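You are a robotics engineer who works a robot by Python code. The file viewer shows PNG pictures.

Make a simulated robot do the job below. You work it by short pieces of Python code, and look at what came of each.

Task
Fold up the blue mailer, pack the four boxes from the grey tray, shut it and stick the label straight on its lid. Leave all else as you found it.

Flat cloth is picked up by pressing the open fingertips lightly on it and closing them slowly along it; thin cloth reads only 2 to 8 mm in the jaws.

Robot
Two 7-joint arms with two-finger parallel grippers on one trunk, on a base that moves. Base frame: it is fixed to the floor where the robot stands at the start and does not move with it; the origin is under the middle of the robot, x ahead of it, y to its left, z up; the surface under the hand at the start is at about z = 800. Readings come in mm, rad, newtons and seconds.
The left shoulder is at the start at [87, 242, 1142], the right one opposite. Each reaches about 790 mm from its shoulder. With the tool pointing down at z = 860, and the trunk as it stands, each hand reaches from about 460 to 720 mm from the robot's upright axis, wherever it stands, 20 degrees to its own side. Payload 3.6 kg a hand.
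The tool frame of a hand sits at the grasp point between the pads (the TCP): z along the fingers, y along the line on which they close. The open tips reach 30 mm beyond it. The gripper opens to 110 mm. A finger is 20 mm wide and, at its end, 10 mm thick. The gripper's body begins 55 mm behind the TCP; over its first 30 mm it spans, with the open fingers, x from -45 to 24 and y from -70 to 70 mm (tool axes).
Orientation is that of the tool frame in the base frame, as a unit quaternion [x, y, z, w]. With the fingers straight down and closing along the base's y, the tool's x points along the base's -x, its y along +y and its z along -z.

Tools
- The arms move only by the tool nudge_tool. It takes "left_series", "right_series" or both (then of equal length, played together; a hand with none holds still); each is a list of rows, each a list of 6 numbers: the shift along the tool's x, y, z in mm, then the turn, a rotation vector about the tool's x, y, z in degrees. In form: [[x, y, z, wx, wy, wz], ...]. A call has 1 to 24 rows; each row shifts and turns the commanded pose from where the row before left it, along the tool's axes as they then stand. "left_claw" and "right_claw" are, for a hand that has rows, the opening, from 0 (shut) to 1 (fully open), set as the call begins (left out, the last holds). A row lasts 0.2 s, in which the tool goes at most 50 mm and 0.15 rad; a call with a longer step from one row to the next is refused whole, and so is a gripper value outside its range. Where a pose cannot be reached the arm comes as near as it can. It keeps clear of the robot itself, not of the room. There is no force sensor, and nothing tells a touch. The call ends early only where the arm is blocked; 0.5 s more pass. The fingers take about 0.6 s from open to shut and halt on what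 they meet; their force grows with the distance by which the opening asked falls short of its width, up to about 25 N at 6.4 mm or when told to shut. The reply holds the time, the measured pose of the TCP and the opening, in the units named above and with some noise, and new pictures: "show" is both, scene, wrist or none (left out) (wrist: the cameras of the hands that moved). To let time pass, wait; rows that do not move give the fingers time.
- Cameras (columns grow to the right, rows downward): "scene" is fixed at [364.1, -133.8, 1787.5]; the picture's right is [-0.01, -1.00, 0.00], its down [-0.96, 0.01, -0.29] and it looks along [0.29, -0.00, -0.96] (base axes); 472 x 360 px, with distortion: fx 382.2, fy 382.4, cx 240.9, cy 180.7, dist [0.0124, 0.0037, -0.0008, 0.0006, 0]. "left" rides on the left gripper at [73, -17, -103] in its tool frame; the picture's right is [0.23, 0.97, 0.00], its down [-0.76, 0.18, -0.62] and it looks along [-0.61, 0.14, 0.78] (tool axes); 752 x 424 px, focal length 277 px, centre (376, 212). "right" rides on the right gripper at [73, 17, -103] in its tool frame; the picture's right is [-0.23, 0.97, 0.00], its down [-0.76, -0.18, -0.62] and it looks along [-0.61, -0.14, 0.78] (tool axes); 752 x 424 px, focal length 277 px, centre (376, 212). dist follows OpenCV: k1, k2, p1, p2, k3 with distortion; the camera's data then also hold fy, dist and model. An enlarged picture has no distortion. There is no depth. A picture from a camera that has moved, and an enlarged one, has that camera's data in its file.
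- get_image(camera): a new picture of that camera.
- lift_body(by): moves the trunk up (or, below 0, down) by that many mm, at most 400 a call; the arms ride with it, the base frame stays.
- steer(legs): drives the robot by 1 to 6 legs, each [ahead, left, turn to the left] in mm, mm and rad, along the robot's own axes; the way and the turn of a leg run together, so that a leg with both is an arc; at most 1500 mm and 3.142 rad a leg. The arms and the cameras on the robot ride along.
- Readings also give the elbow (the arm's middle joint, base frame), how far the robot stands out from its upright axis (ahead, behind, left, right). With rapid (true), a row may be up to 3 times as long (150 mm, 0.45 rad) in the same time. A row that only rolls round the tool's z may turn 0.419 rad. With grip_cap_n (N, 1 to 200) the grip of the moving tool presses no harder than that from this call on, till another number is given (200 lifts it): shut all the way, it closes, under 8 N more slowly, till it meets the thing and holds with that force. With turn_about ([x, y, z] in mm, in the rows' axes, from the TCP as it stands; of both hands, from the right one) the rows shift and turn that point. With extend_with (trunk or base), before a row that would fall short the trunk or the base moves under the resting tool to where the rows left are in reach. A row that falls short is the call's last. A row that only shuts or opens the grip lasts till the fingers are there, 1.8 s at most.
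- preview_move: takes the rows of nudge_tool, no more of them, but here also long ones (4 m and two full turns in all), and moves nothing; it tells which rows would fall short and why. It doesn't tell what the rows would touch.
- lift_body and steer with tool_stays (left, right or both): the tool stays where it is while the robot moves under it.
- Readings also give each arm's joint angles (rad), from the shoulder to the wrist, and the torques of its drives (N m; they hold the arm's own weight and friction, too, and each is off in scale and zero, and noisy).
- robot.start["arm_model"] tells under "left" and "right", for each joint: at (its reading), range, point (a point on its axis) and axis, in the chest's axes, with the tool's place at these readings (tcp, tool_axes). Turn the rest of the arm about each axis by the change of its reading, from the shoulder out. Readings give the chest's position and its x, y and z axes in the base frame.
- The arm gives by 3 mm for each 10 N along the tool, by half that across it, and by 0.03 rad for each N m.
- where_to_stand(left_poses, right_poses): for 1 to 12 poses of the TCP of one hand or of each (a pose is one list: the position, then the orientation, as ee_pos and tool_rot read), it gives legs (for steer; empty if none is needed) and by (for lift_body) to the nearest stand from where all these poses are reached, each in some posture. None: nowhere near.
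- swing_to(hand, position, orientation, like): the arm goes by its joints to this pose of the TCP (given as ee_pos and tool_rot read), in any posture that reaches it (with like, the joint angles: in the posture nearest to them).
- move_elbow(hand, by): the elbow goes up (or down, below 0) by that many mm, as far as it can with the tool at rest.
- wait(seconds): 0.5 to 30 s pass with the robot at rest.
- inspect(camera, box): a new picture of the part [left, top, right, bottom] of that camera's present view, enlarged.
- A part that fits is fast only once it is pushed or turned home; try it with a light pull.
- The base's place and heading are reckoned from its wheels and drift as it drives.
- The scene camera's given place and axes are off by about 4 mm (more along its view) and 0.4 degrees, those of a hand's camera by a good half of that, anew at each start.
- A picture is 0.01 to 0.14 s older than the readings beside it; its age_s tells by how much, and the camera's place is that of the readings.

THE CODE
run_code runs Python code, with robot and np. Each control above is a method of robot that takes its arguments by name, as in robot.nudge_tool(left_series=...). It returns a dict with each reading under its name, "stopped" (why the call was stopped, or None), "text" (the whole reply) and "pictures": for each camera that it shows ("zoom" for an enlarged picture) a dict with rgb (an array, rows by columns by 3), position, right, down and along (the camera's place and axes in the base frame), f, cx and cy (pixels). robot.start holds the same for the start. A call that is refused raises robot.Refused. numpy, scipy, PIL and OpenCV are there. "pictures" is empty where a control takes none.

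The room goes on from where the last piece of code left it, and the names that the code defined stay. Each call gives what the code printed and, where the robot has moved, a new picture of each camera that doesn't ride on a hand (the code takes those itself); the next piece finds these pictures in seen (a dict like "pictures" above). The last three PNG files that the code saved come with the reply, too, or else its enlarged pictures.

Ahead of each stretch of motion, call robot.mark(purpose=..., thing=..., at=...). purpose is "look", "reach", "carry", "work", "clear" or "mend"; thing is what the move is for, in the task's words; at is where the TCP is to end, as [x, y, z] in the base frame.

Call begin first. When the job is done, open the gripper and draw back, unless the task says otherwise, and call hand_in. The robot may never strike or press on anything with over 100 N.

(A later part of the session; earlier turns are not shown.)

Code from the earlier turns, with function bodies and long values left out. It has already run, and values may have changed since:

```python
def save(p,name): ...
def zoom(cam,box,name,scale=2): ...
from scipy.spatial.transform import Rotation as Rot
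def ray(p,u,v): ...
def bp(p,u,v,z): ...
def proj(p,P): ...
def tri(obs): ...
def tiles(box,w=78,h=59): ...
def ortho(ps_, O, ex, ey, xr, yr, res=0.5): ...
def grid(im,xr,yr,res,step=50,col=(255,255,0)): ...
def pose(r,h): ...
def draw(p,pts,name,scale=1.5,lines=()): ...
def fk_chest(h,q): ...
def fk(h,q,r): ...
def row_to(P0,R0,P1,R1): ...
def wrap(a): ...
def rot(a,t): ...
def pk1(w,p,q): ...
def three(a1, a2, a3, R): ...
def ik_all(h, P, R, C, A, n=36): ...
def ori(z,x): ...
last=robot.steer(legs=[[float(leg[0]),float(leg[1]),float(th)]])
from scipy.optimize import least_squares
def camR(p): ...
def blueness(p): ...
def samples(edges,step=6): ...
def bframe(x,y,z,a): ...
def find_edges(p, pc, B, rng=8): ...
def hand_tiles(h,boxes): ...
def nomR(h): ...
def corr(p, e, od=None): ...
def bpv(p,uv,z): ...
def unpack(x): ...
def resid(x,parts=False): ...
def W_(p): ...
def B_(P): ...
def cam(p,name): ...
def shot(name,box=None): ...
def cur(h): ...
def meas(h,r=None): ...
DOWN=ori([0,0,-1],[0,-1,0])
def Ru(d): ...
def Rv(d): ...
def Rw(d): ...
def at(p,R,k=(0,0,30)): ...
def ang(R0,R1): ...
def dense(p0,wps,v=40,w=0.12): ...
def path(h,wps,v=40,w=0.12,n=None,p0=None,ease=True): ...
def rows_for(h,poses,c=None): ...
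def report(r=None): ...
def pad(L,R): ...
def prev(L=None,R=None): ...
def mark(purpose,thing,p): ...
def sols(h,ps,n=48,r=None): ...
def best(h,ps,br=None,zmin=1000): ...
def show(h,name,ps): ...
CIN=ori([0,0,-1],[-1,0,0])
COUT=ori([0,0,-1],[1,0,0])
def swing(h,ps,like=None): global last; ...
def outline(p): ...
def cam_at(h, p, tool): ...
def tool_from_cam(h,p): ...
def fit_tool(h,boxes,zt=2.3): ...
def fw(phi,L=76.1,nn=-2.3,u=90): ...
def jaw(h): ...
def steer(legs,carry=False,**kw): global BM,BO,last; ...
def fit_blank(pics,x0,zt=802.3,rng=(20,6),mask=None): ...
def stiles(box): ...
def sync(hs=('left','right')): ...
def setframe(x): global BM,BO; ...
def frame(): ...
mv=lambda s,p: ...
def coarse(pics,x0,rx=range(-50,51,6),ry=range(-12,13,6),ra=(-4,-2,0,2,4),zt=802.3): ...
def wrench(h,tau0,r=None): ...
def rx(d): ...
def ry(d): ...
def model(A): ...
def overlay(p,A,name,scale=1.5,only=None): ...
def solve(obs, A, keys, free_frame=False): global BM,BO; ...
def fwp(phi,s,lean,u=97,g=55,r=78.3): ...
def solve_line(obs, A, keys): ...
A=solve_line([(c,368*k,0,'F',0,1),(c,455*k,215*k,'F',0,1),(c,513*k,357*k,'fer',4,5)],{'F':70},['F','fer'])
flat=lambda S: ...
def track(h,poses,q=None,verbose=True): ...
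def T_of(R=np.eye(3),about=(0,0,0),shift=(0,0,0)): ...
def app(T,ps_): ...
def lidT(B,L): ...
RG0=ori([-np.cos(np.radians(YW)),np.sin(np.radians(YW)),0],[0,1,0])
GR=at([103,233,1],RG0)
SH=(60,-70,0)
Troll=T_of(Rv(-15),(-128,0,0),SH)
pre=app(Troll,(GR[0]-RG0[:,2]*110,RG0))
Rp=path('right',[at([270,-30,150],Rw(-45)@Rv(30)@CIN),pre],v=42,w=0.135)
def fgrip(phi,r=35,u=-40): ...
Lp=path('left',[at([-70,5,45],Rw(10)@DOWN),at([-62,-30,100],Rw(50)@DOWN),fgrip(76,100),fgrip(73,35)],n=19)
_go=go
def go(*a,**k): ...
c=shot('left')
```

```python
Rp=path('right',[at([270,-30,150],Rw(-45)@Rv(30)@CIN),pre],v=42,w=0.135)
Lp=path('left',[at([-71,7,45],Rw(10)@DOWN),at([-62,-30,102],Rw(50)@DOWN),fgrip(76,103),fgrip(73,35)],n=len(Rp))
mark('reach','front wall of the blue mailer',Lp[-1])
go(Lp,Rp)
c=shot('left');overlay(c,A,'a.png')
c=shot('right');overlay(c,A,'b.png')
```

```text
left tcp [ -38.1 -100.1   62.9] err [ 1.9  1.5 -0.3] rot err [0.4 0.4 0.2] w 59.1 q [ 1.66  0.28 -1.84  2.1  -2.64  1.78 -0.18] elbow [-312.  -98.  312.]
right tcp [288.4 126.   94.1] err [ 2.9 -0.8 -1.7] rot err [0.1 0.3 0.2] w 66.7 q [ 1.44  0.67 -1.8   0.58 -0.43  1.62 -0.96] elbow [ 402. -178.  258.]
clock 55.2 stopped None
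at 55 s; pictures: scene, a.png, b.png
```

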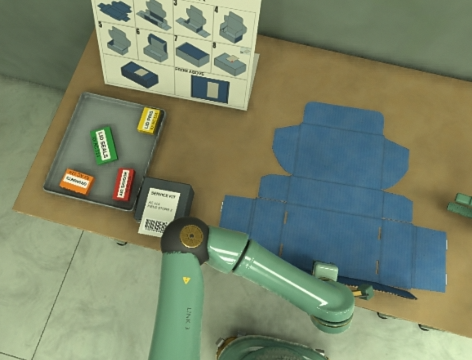

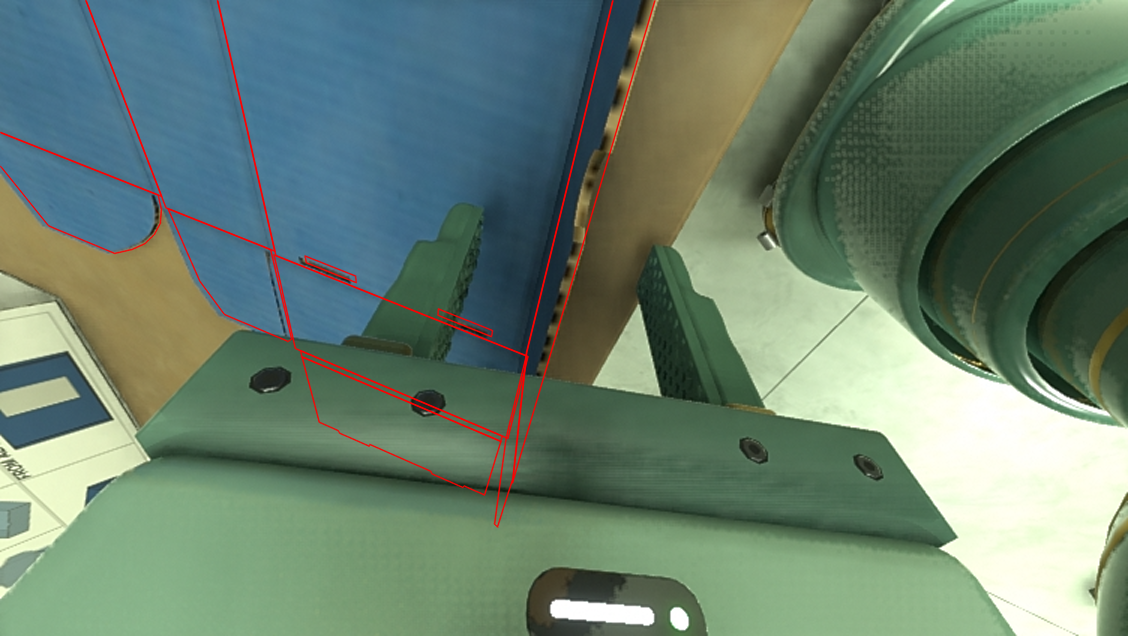

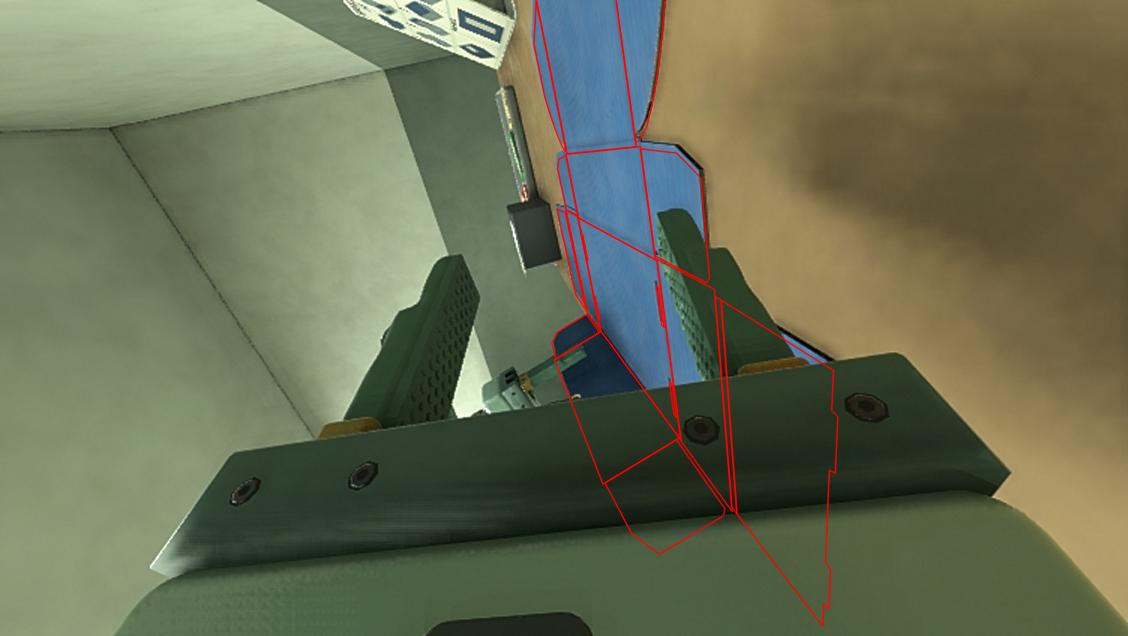

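```python
def TT_(s,r,lift=0): return T_of(Rv(-r),(-128,0,0),(SH[0]*s,SH[1]*s,lift))
g0=fgrip(73,35)
Lp=[g0]*3+[app(TT_(s,r,l),fgrip(ph,35)) for s,r,l,ph in ((.08,0,.5,74),(.25,0,1,76),(.45,0,1,78),(.65,1,1,80),(.82,4,1,81),(.94,8,1,82),(1,12,1,82),(1,15,1,82))]
t=robot.preview_move(left_series=rows_for('left',Lp)[0])['text'];print(t)
if 'every row' in t:
    mark('work','blue mailer',Lp[-1])
    go(Lp,None,lc=0.0)
    A1=dict(F=82,fer=-5,fel=-5,T=TT_(1,15,1),Sl=15,bel=15,dl=15)
    c=shot('left');overlay(c,A1,'a.png')
    c=shot('right');overlay(c,A1,'b.png')
    s=shot('scene',[225,90,472,335]);overlay(s,A1,'c.png',2.2)
```

```text
every row is in reach
left tcp [   2.5 -162.    87.3] err [ 2.4 -0.3  0.4] rot err [ 0.6  0.9 -0.1] w 2.5 q [ 1.54  0.3  -1.67  2.24 -2.58  1.69 -0.07] elbow [-317. -103.  279.]
right tcp [288.2 126.1  93.8] err [ 2.7 -0.7 -2. ] rot err [0.2 0.  0.1] w 66.7 q [ 1.44  0.67 -1.8   0.58 -0.43  1.62 -0.96] elbow [ 402. -178.  258.]
clock 58.2 stopped None
at 58 s; pictures: scene, a.png, b.png, c.png
```

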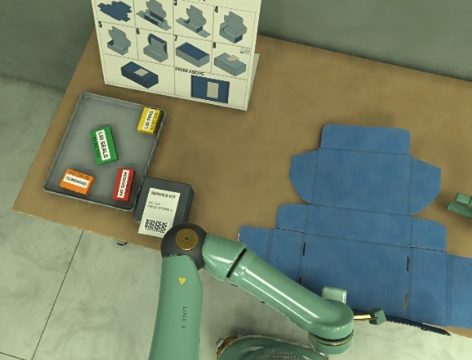

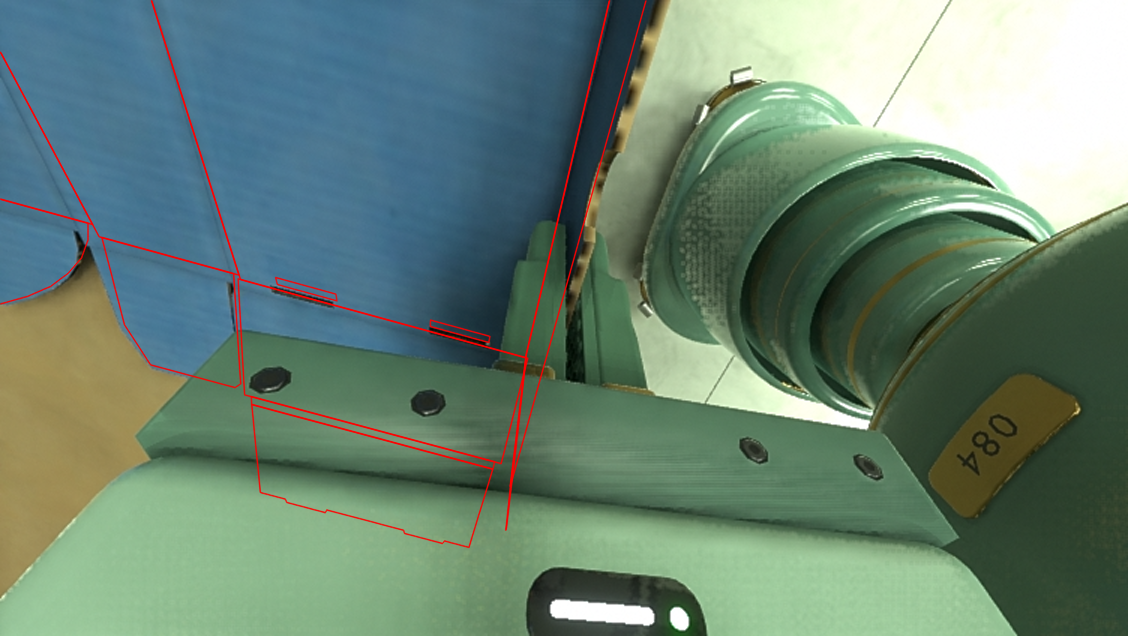

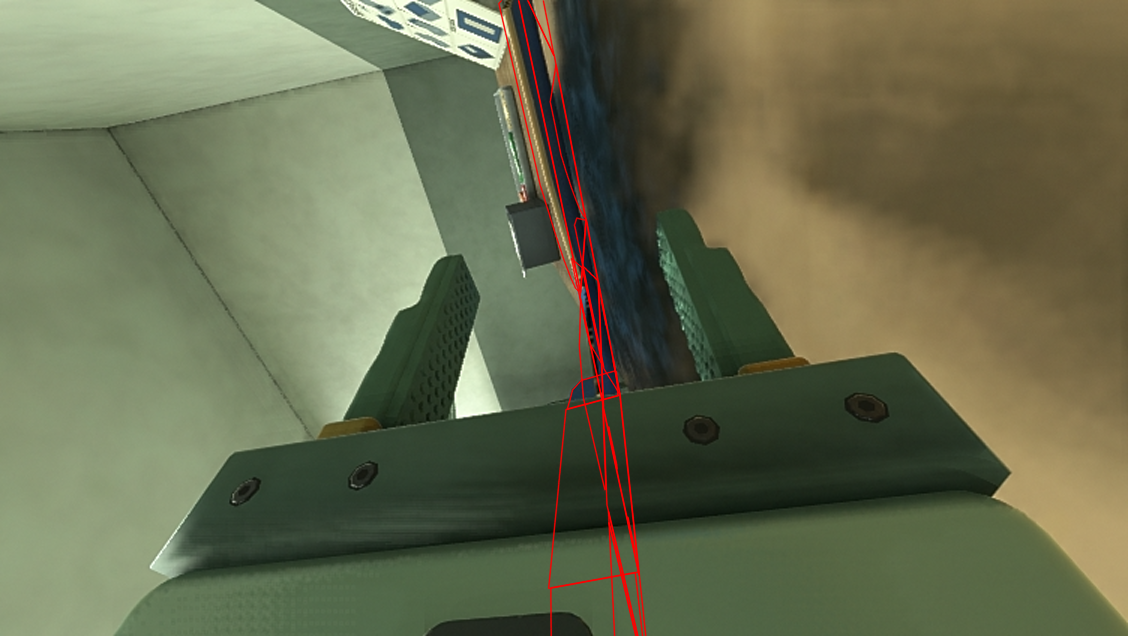

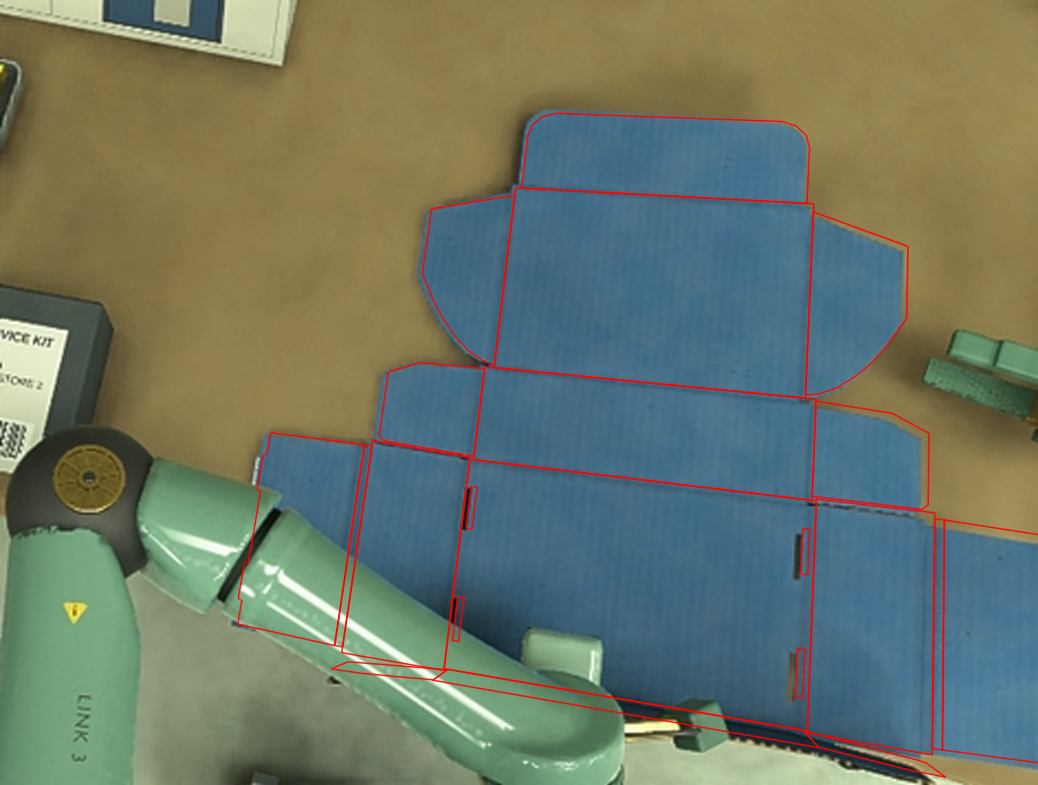

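```python
zr1=shot('right',[290,0,480,130]);draw(zr1,[],'a.png',1.5)
zr2=shot('right',[320,140,500,280]);draw(zr2,[],'b.png',1.5)
zs=shot('scene',[350,115,460,260]);draw(zs,[],'c.png',2.5)
```

```text
at 58 s; pictures: a.png, b.png, c.png
```

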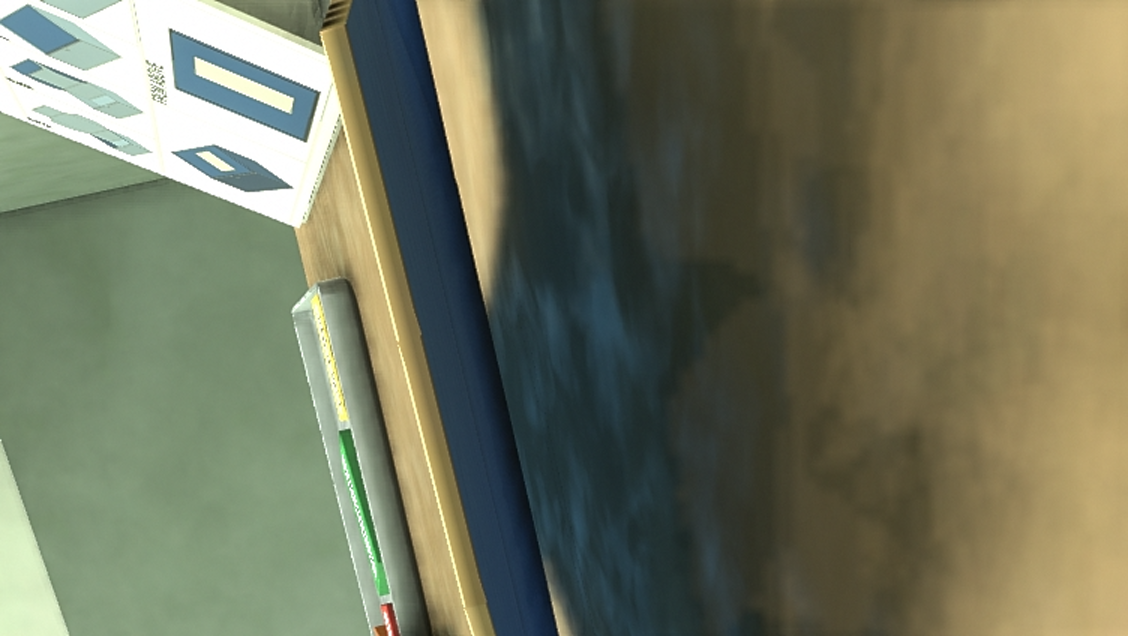

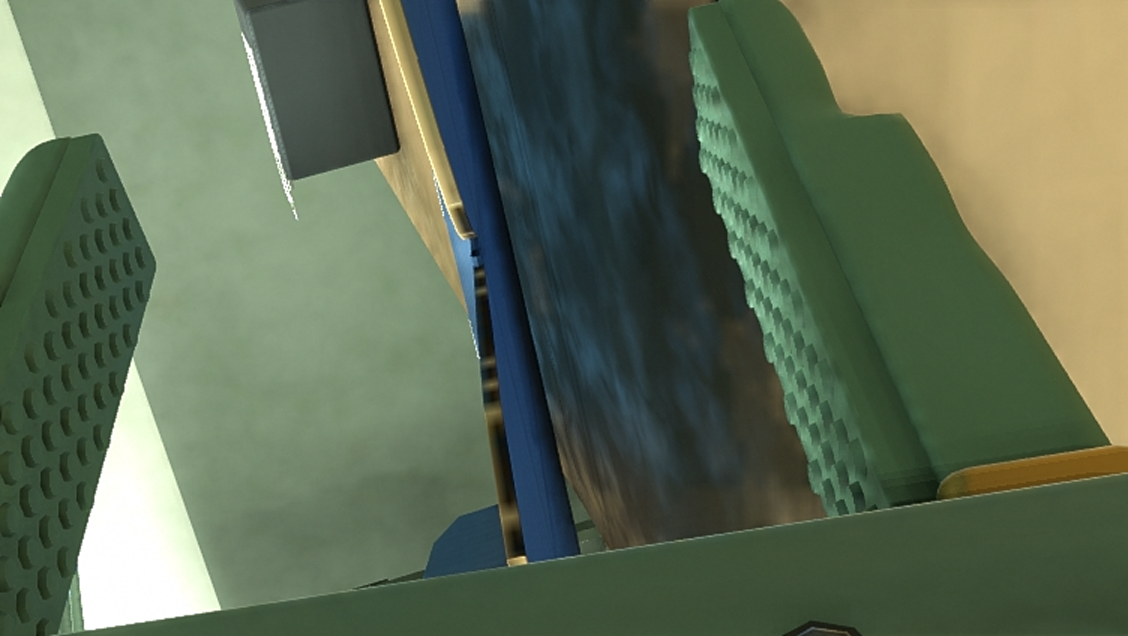

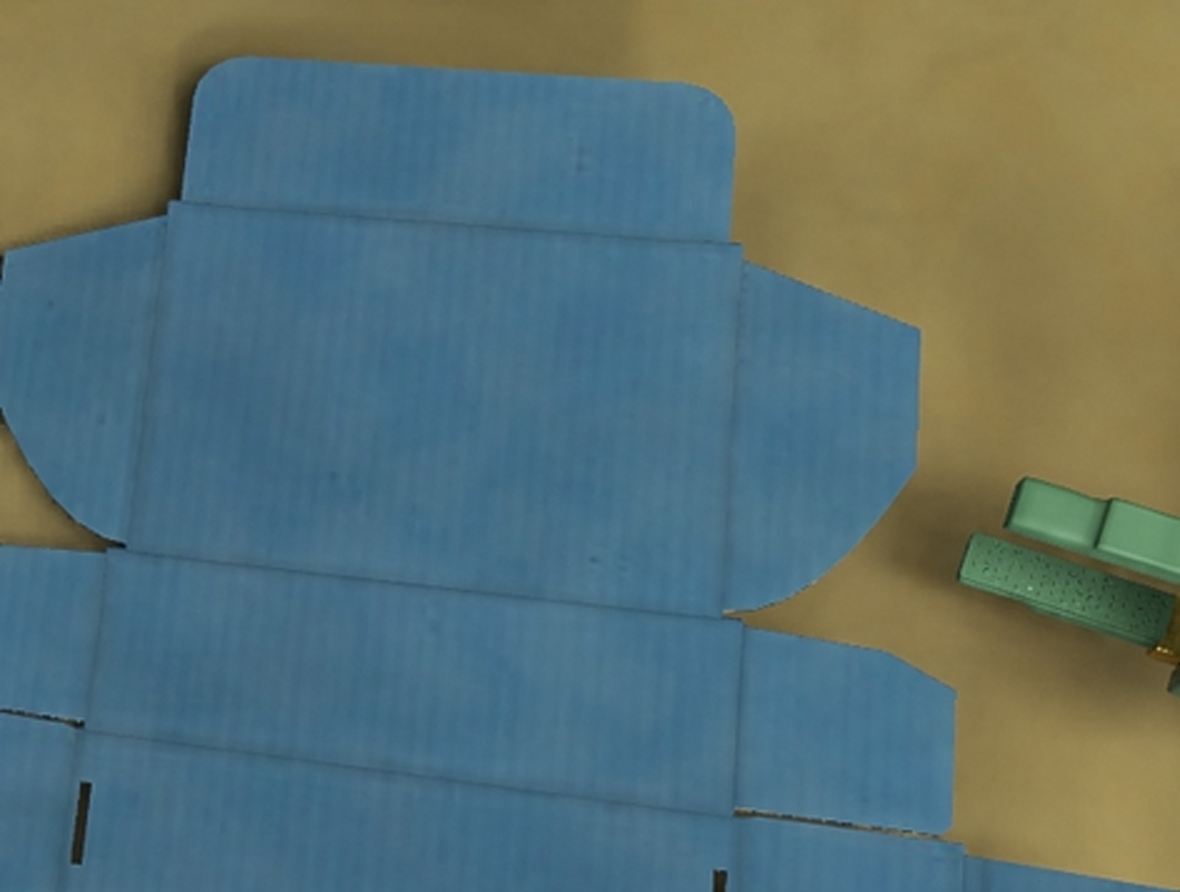

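```python
def px(u,v,s): return (u+.5)/s-.5,(v+.5)/s-.5
for nm,a_,b_ in (('far',(zr1,322,35),(920,330)),('near',(zr1,462,608),(916,470))):
    X,res=tri([(a_[0],*px(a_[1],a_[2],1.5)),(zs,*px(*b_,2.5))]);print(nm,B_(X).round(1),np.round(res,1))
m=model(A1);print('model',m['dr'][7].round(1),m['dr'][6].round(1))
P,R=meas('right')
for sx,uv in ((1,(973,534)),(-1,(958,580))):
    q=P+R@np.array([sx*9.7,34.5,29.7]);print('pad',q.round(1),B_(bp(zs,*px(*uv,2.5),800+q[2])).round(1))
def lidfit(obs,x0=np.zeros(6),T0_=np.eye(4),extra={}):
    def f(x):
        T=T0_@T_of(Rot.from_rotvec(np.radians(x[3:])).as_matrix(),(118,230,0),x[:3]);m=model(dict(extra,T=T));out=[]
        for p,u,v,k_,i in obs:
            o,d=ray(p,u,v);out.append(np.cross(W_(m[k_][i])-o,d))
        return np.concatenate(out+[x/30])
    s=least_squares(f,x0);print('lid',s.x.round(1),'rms',np.sqrt(np.mean(s.fun**2)).round(2));x=s.x
    return T0_@T_of(Rot.from_rotvec(np.radians(x[3:])).as_matrix(),(118,230,0),x[:3])
TL=lidfit([(zr1,*px(322,35,1.5),'dr',7),(zr1,*px(462,608,1.5),'dr',6),(zr2,*px(452,236,1.5),'dr',0)]+[(zs,*px(u,v,2.5),k_,i) for u,v,k_,i in ((920,330,'dr',7),(916,470,'dr',6),(741,244,'L',1),(170,201,'L',2),(724,611,'dr',0),(125,544,'dl',0))],T0_=A1['T'])
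overlay(zr1,dict(T=TL),'a.png',only=['dr','L','K']);overlay(zr2,dict(T=TL),'b.png',only=['dr','L','ber'])
```

```text
far [233.8 215.6  82.4] [1.6 1.6]
near [233.3 156.6  81.1] [1.9 1.9]
model [235.5 219.   84.4] [235.5 160.   84.4]
pad [271.8 143.2  53.8] [269.9 141.2  53.8]
pad [267.  124.5  52.4] [264.8 121.2  52.4]
lid [-2.7 -2.9  0.  -0.2  1.6 -0.4] rms 0.76
at 58 s; pictures: a.png, b.png
```

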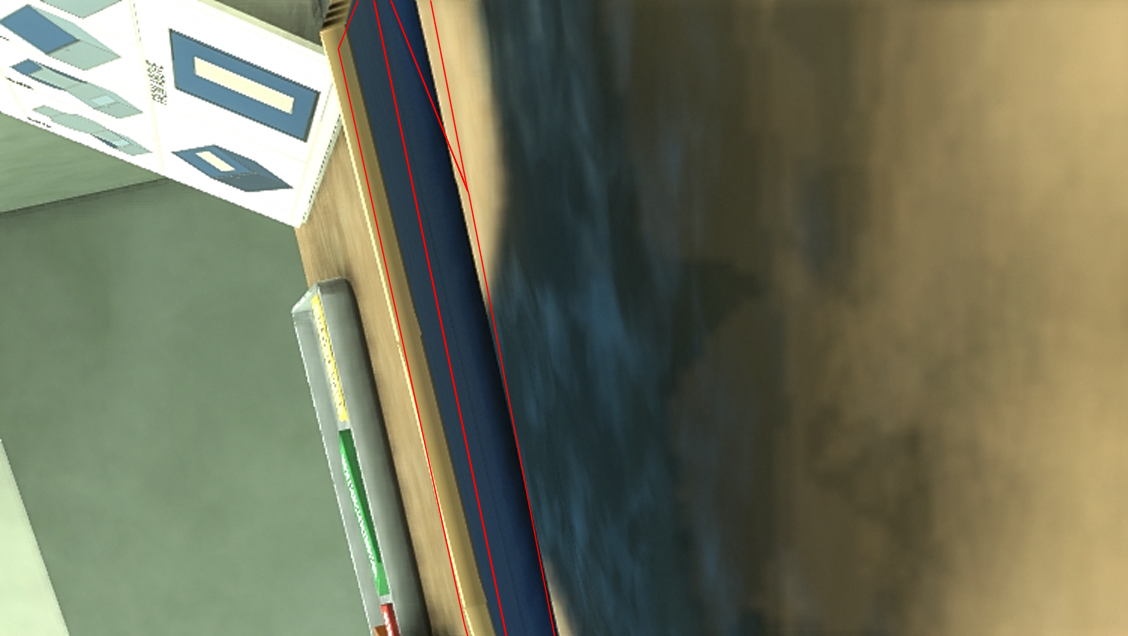

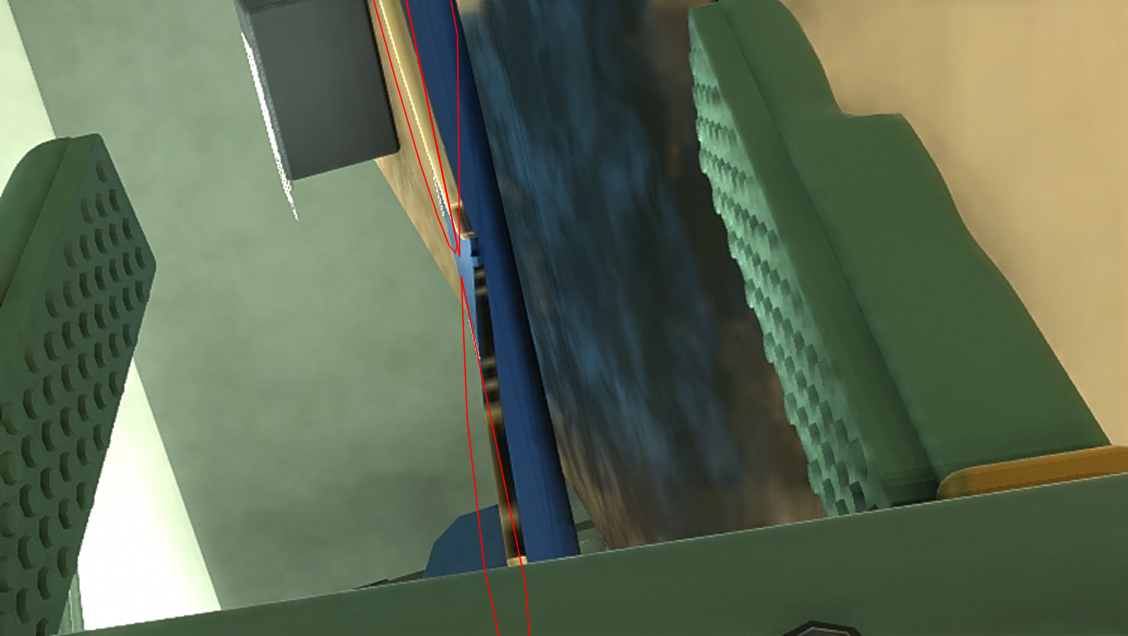

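```python
GR=at([99,233,1],RG0)
Tr=TT_(1,15,1)
Rp=path('right',[app(Tr,GR)],v=28)
prev(None,Rp)
mark('reach','lid of the blue mailer',Rp[-1])
go(None,Rp,rc=0.45)
c=shot('right');overlay(c,dict(A1),'a.png')
zs=shot('scene',[350,115,460,260]);draw(zs,[],'c.png',2.0)
```

```text
preview: every row is in reach
left tcp [   1.9 -161.    87. ] err [1.8 0.7 0.1] rot err [ 0.4  0.9 -0.1] w 2.5 q [ 1.54  0.3  -1.67  2.24 -2.58  1.69 -0.07] elbow [-320. -104.  278.]
right tcp [180.2 154.   65.9] err [ 1.2 -1.3 -2.3] rot err [ 0.   0.  -0.1] w 49.5 q [ 1.39  0.49 -1.74  0.6  -0.37  1.36 -0.85] elbow [ 351. -160.  238.]
clock 59.9 stopped None
at 60 s; pictures: scene, a.png, c.png
```

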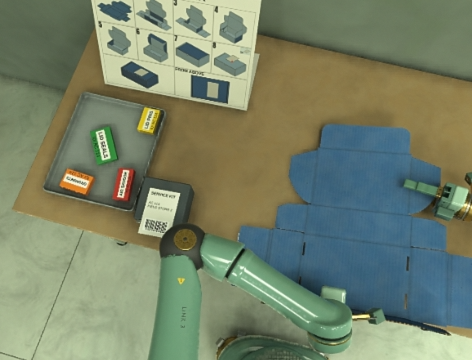

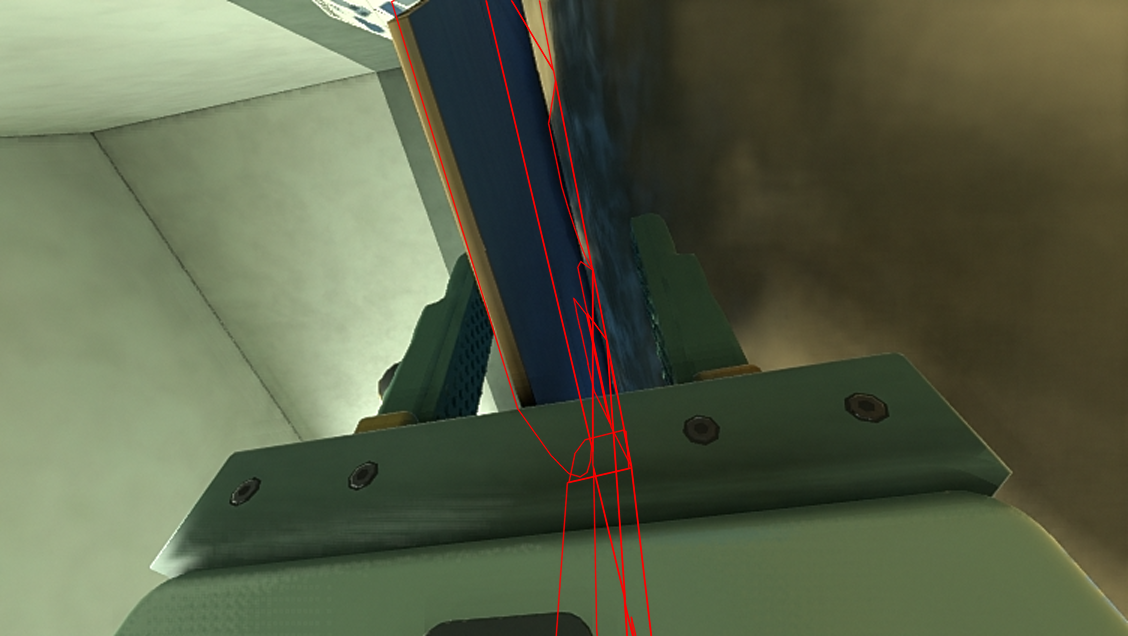

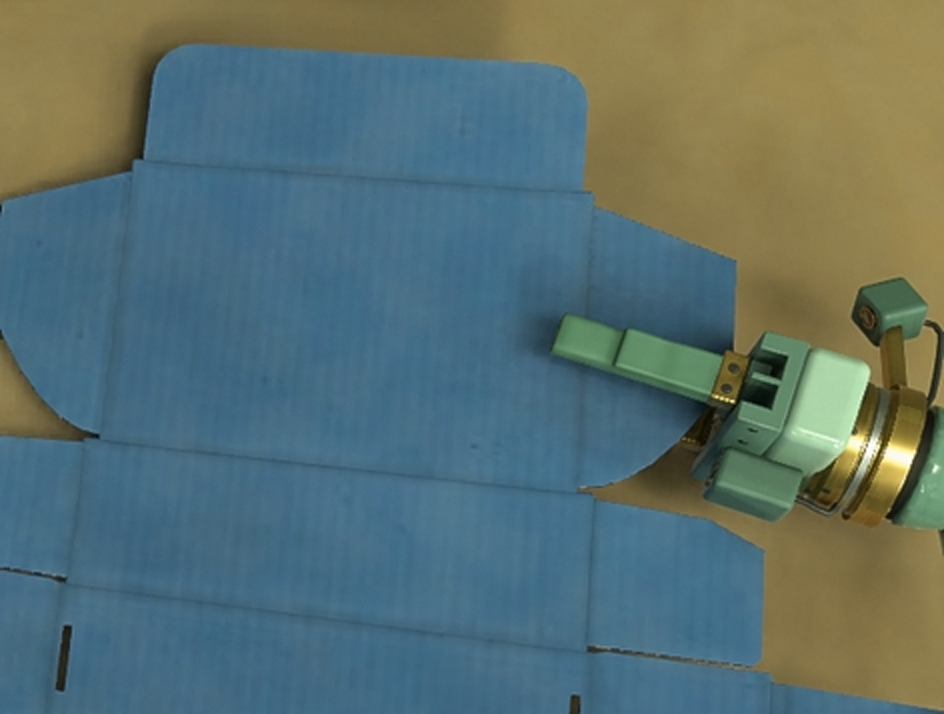

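```python
def both(seq):
    L=[];R=[]
    for r,l,ph,B,Ld in seq:
        T=TT_(1,r,l);L.append(app(T,fgrip(ph,35)));R.append(app(T@lidT(B,Ld),GR))
    return L,R
seq=[(15,1,82,0,0)]*3+[(15,1,82,3,1),(14,1,82,9,2),(12,1,82,16,3),(10,1,82,23,4),(8,1,82,30,4),(6,1,82,37,4),(4,.5,82,44,4),(2,0,82,51,4),(0.5,0,82,58,4),(0,-.5,82,66,3),(0,-.5,82,74,1),(0,-.5,82,82,-1),(0,-.5,82,88,-2),(0,-.5,82,90,-3)]
Lp,Rp=both(seq)
t=robot.preview_move(left_series=rows_for('left',Lp)[0],right_series=rows_for('right',Rp)[0])['text'];print(t)
if 'every row' in t:
    mark('work','back wall of the blue mailer',Rp[-1])
    go(Lp,Rp,rc=0.0)
    A1=dict(F=82,fer=-5,fel=-5,T=TT_(1,0,0),B=90,L=-3)
    c=shot('left');overlay(c,A1,'a.png')
    c=shot('right');overlay(c,A1,'b.png')
    s=shot('scene',[225,130,472,335]);overlay(s,A1,'c.png',2.2)
    print(last['left_joint torques'],last['right_joint torques'])
```

```text
every row is in reach
left tcp [  21.8 -164.3   67.3] err [ 1.8 -2.5  2.4] rot err [ 0.  -0.8 -0.4] w 2.5 q [ 1.6   0.09 -1.76  2.04 -2.5   1.83 -0.13] elbow [-253.  -95.  294.]
right tcp [190.4  15.7 146.5] err [2.4 0.6 2.6] rot err [ 0.8 -0.6 -0.5] w 2.5 q [ 1.1   0.86 -1.34  1.24 -0.4   1.59 -2.48] elbow [ 443. -247.  213.]
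clock 64.1 stopped None
[14.62, -1.55, 4.28, -1.44, -1.0, -0.38, -0.04] [10.14, 2.87, 2.53, 1.37, -0.32, 0.51, 0.21]
at 64 s; pictures: scene, a.png, b.png, c.png
```

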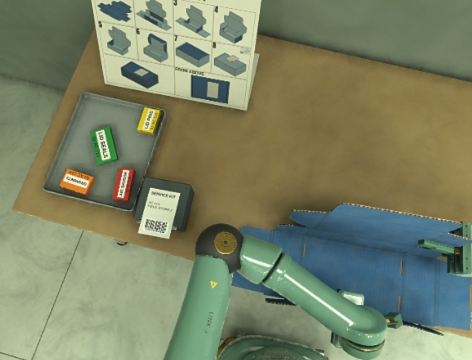

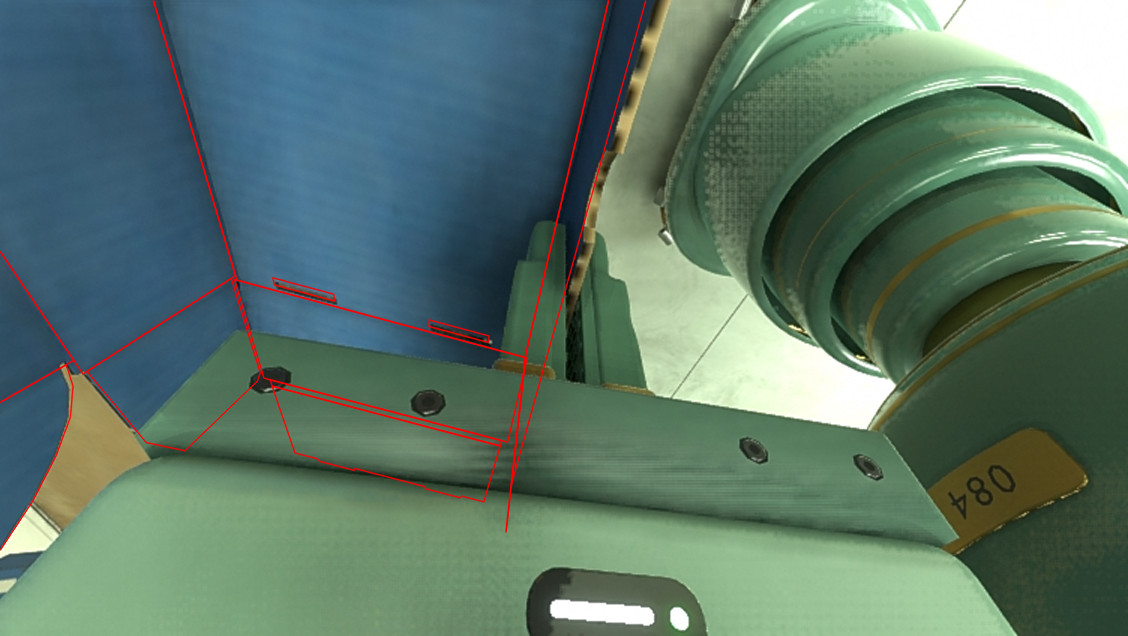

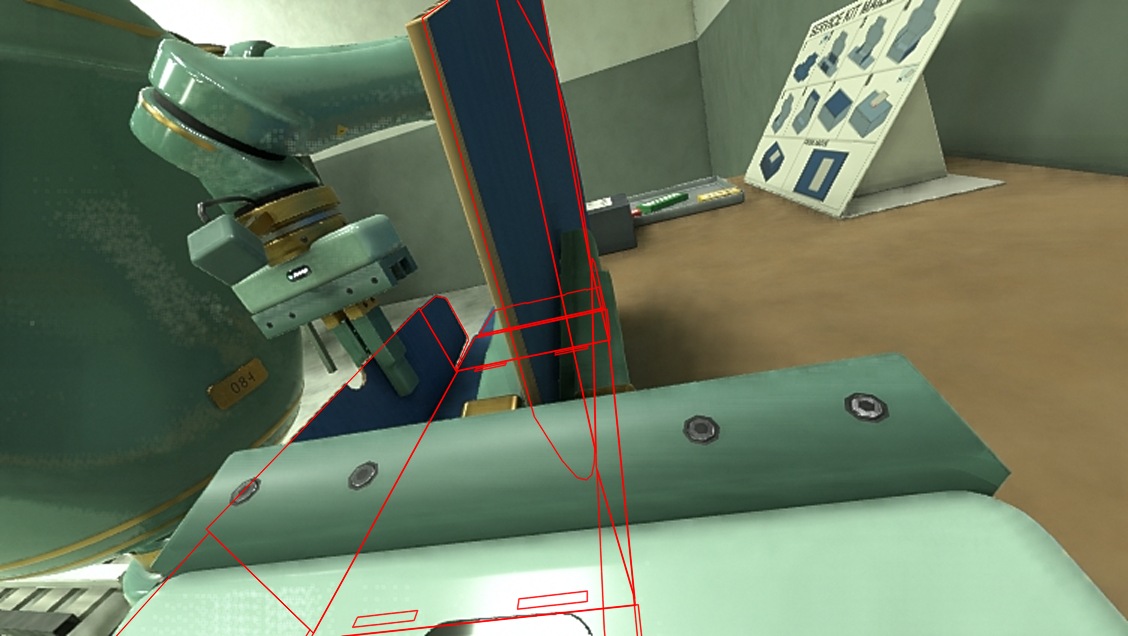

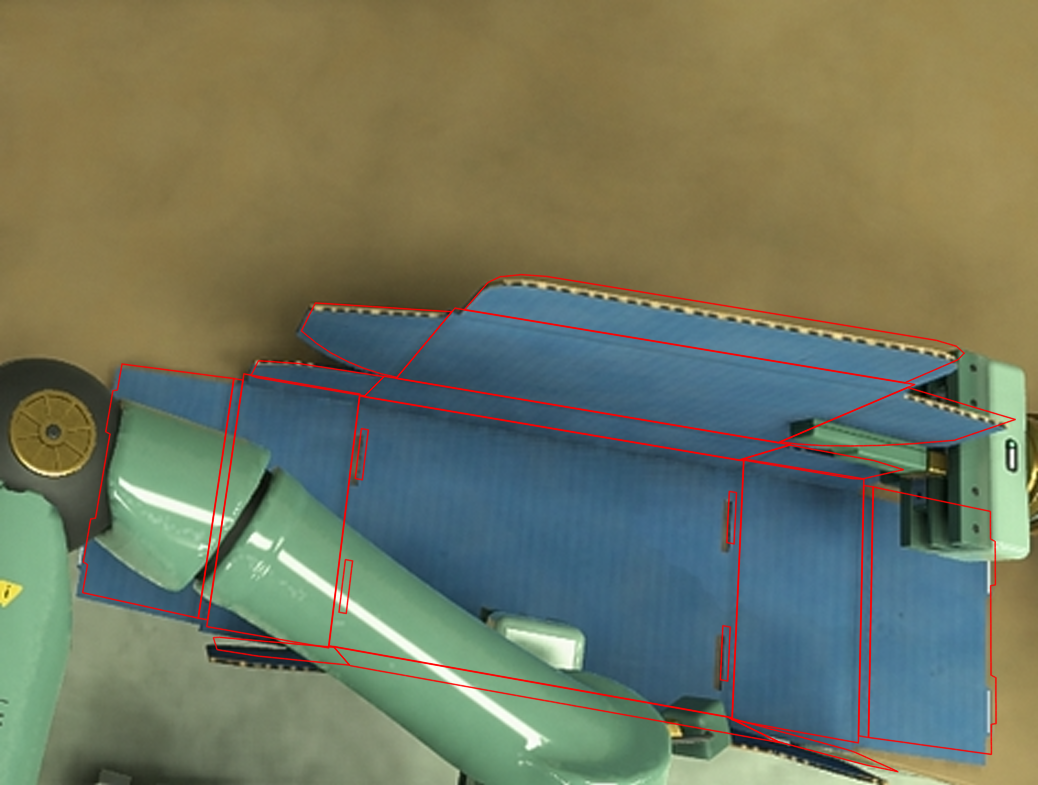

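```python
def rg(B,Ld,dv=0,dw=0): return app(T_of(shift=(SH[0],SH[1]+dv,dw))@lidT(B,Ld),GR)
Rp=[rg(*a) for a in ((96,-6,-1,1),(106,-11,-2,1.5),(117,-17,-3,1.5),(126,-22,-3,1.5),(131,-24,-3,1.5),(132,-25,-3,1.5))]
t=robot.preview_move(right_series=rows_for('right',Rp)[0])['text'];print(t)
if 'every row' in t:
    mark('work','back wall of the blue mailer',Rp[-1])
    go(None,Rp)
    A1=dict(F=82,fer=-5,fel=-5,T=T_of(shift=(57.5,-74,0)),B=132,L=-25)
    c=shot('left');overlay(c,A1,'a.png')
    s=shot('scene',[225,130,472,335]);overlay(s,A1,'c.png',2.2)
    print(last['left_joint torques'],last['right_joint torques'])
```

```text
every row is in reach
left tcp [  22.2 -164.6   67.3] err [ 2.2 -2.9  2.4] rot err [ 0.1 -0.7 -0.4] w 2.5 q [ 1.6   0.08 -1.76  2.03 -2.51  1.83 -0.13] elbow [-249.  -93.  294.]
right tcp [189.  -63.2 127. ] err [ 1.1 -0.6  3.8] rot err [ 1.5 -0.3 -0.2] w 3.8 q [ 0.95  0.99 -1.29  1.48 -0.48  1.58 -2.9 ] elbow [ 468. -287.  212.]
clock 65.5 stopped None
[14.56, -1.11, 4.47, -0.66, -0.81, -0.36, 0.0] [5.79, 4.12, 1.44, -0.08, -0.55, -0.14, 0.38]
at 66 s; pictures: scene, a.png, c.png
```

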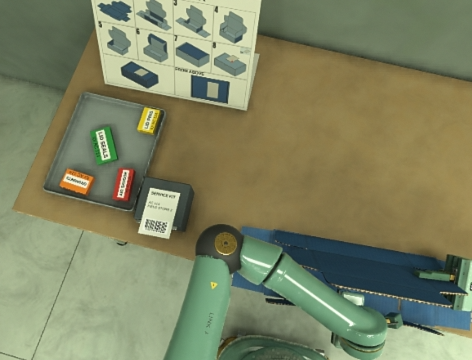

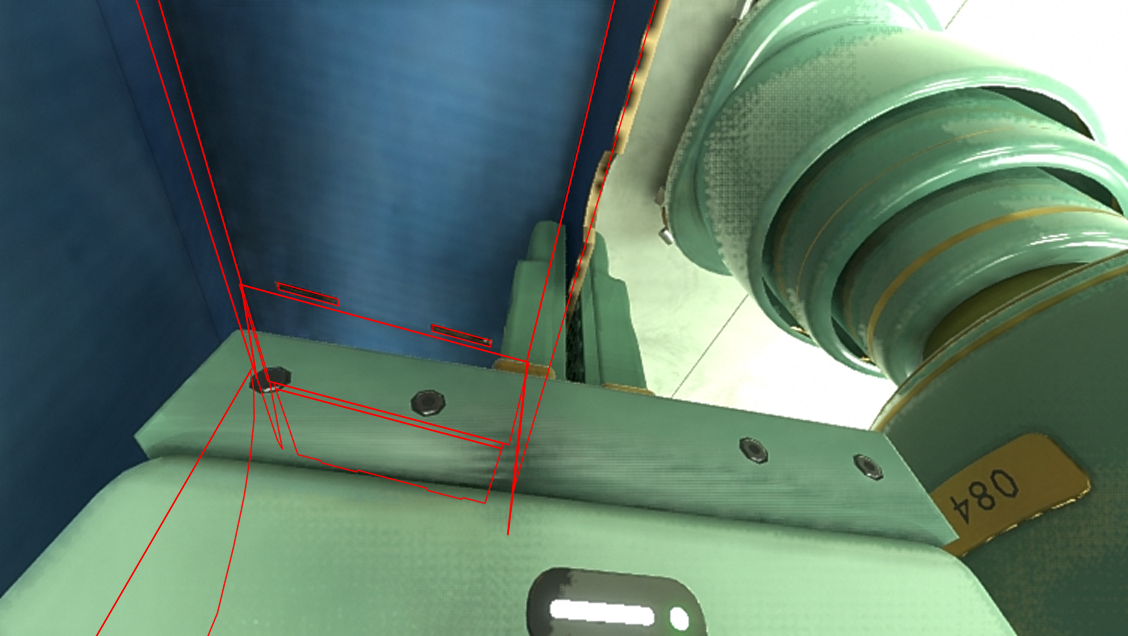

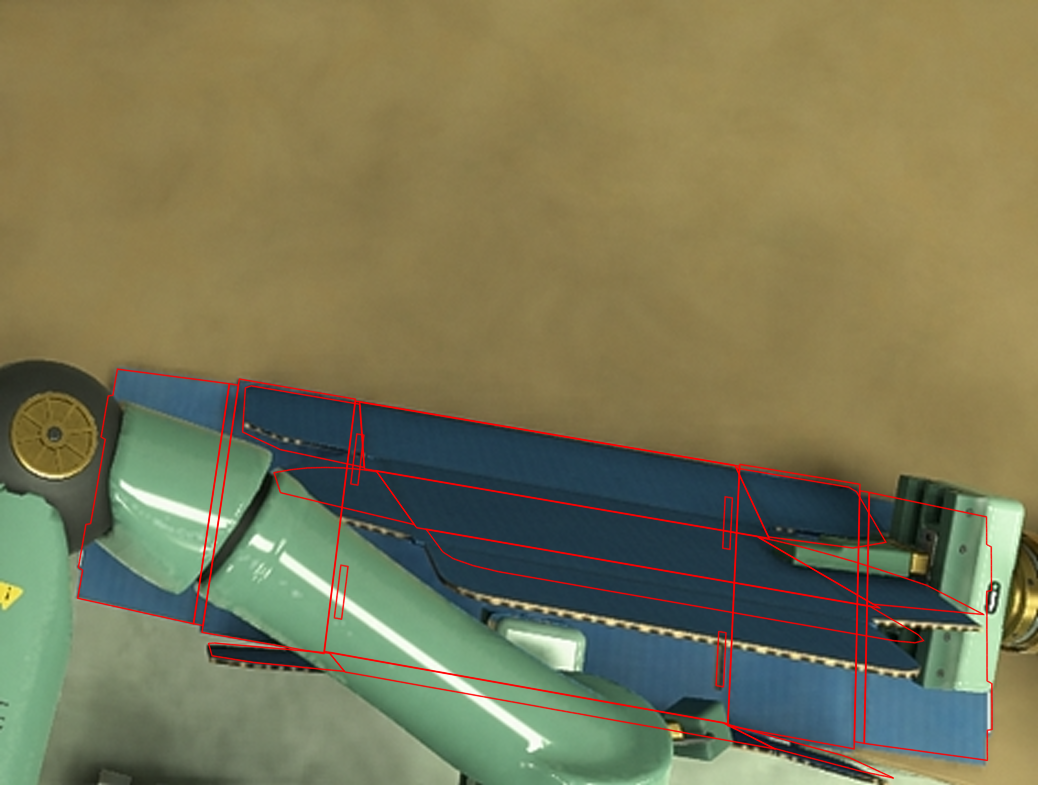

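```python
Rp=[rg(*a) for a in ((128,-22,-3,1.5),(118,-16,-3,1.5),(107,-10,-3.5,1),(97,-6,-4,.5),(91,-4,-4,0),(89,-4,-4,0))]
mark('work','back wall of the blue mailer',Rp[-1])
go(None,Rp)
A1=dict(F=82,fer=-5,fel=-5,T=T_of(shift=(57.5,-74,0)),B=89,L=-4)
cL=shot('left');overlay(cL,A1,'a.png')
cR=shot('right');overlay(cR,A1,'b.png')
s=shot('scene',[225,170,472,345]);overlay(s,A1,'c.png',2.4)
print(last['left_joint torques'],last['right_joint torques'])
```

```text
left tcp [  20.2 -164.    66.9] err [ 0.2 -2.3  2. ] rot err [-0.  -0.7 -0.3] w 2.8 q [ 1.6   0.09 -1.76  2.03 -2.5   1.83 -0.13] elbow [-249.  -93.  294.]
right tcp [190.4  14.6 145.6] err [ 2.4 -0.2  1.3] rot err [ 0.8 -0.1  0.1] w 2.5 q [ 1.11  0.86 -1.36  1.25 -0.38  1.58 -2.46] elbow [ 445. -245.  214.]
clock 67.1 stopped None
[14.57, -0.92, 4.9, -1.35, -0.89, -0.43, -0.2] [10.34, 2.23, 2.98, 1.47, -0.15, 0.1, 0.11]
at 67 s; pictures: scene, a.png, b.png, c.png
```

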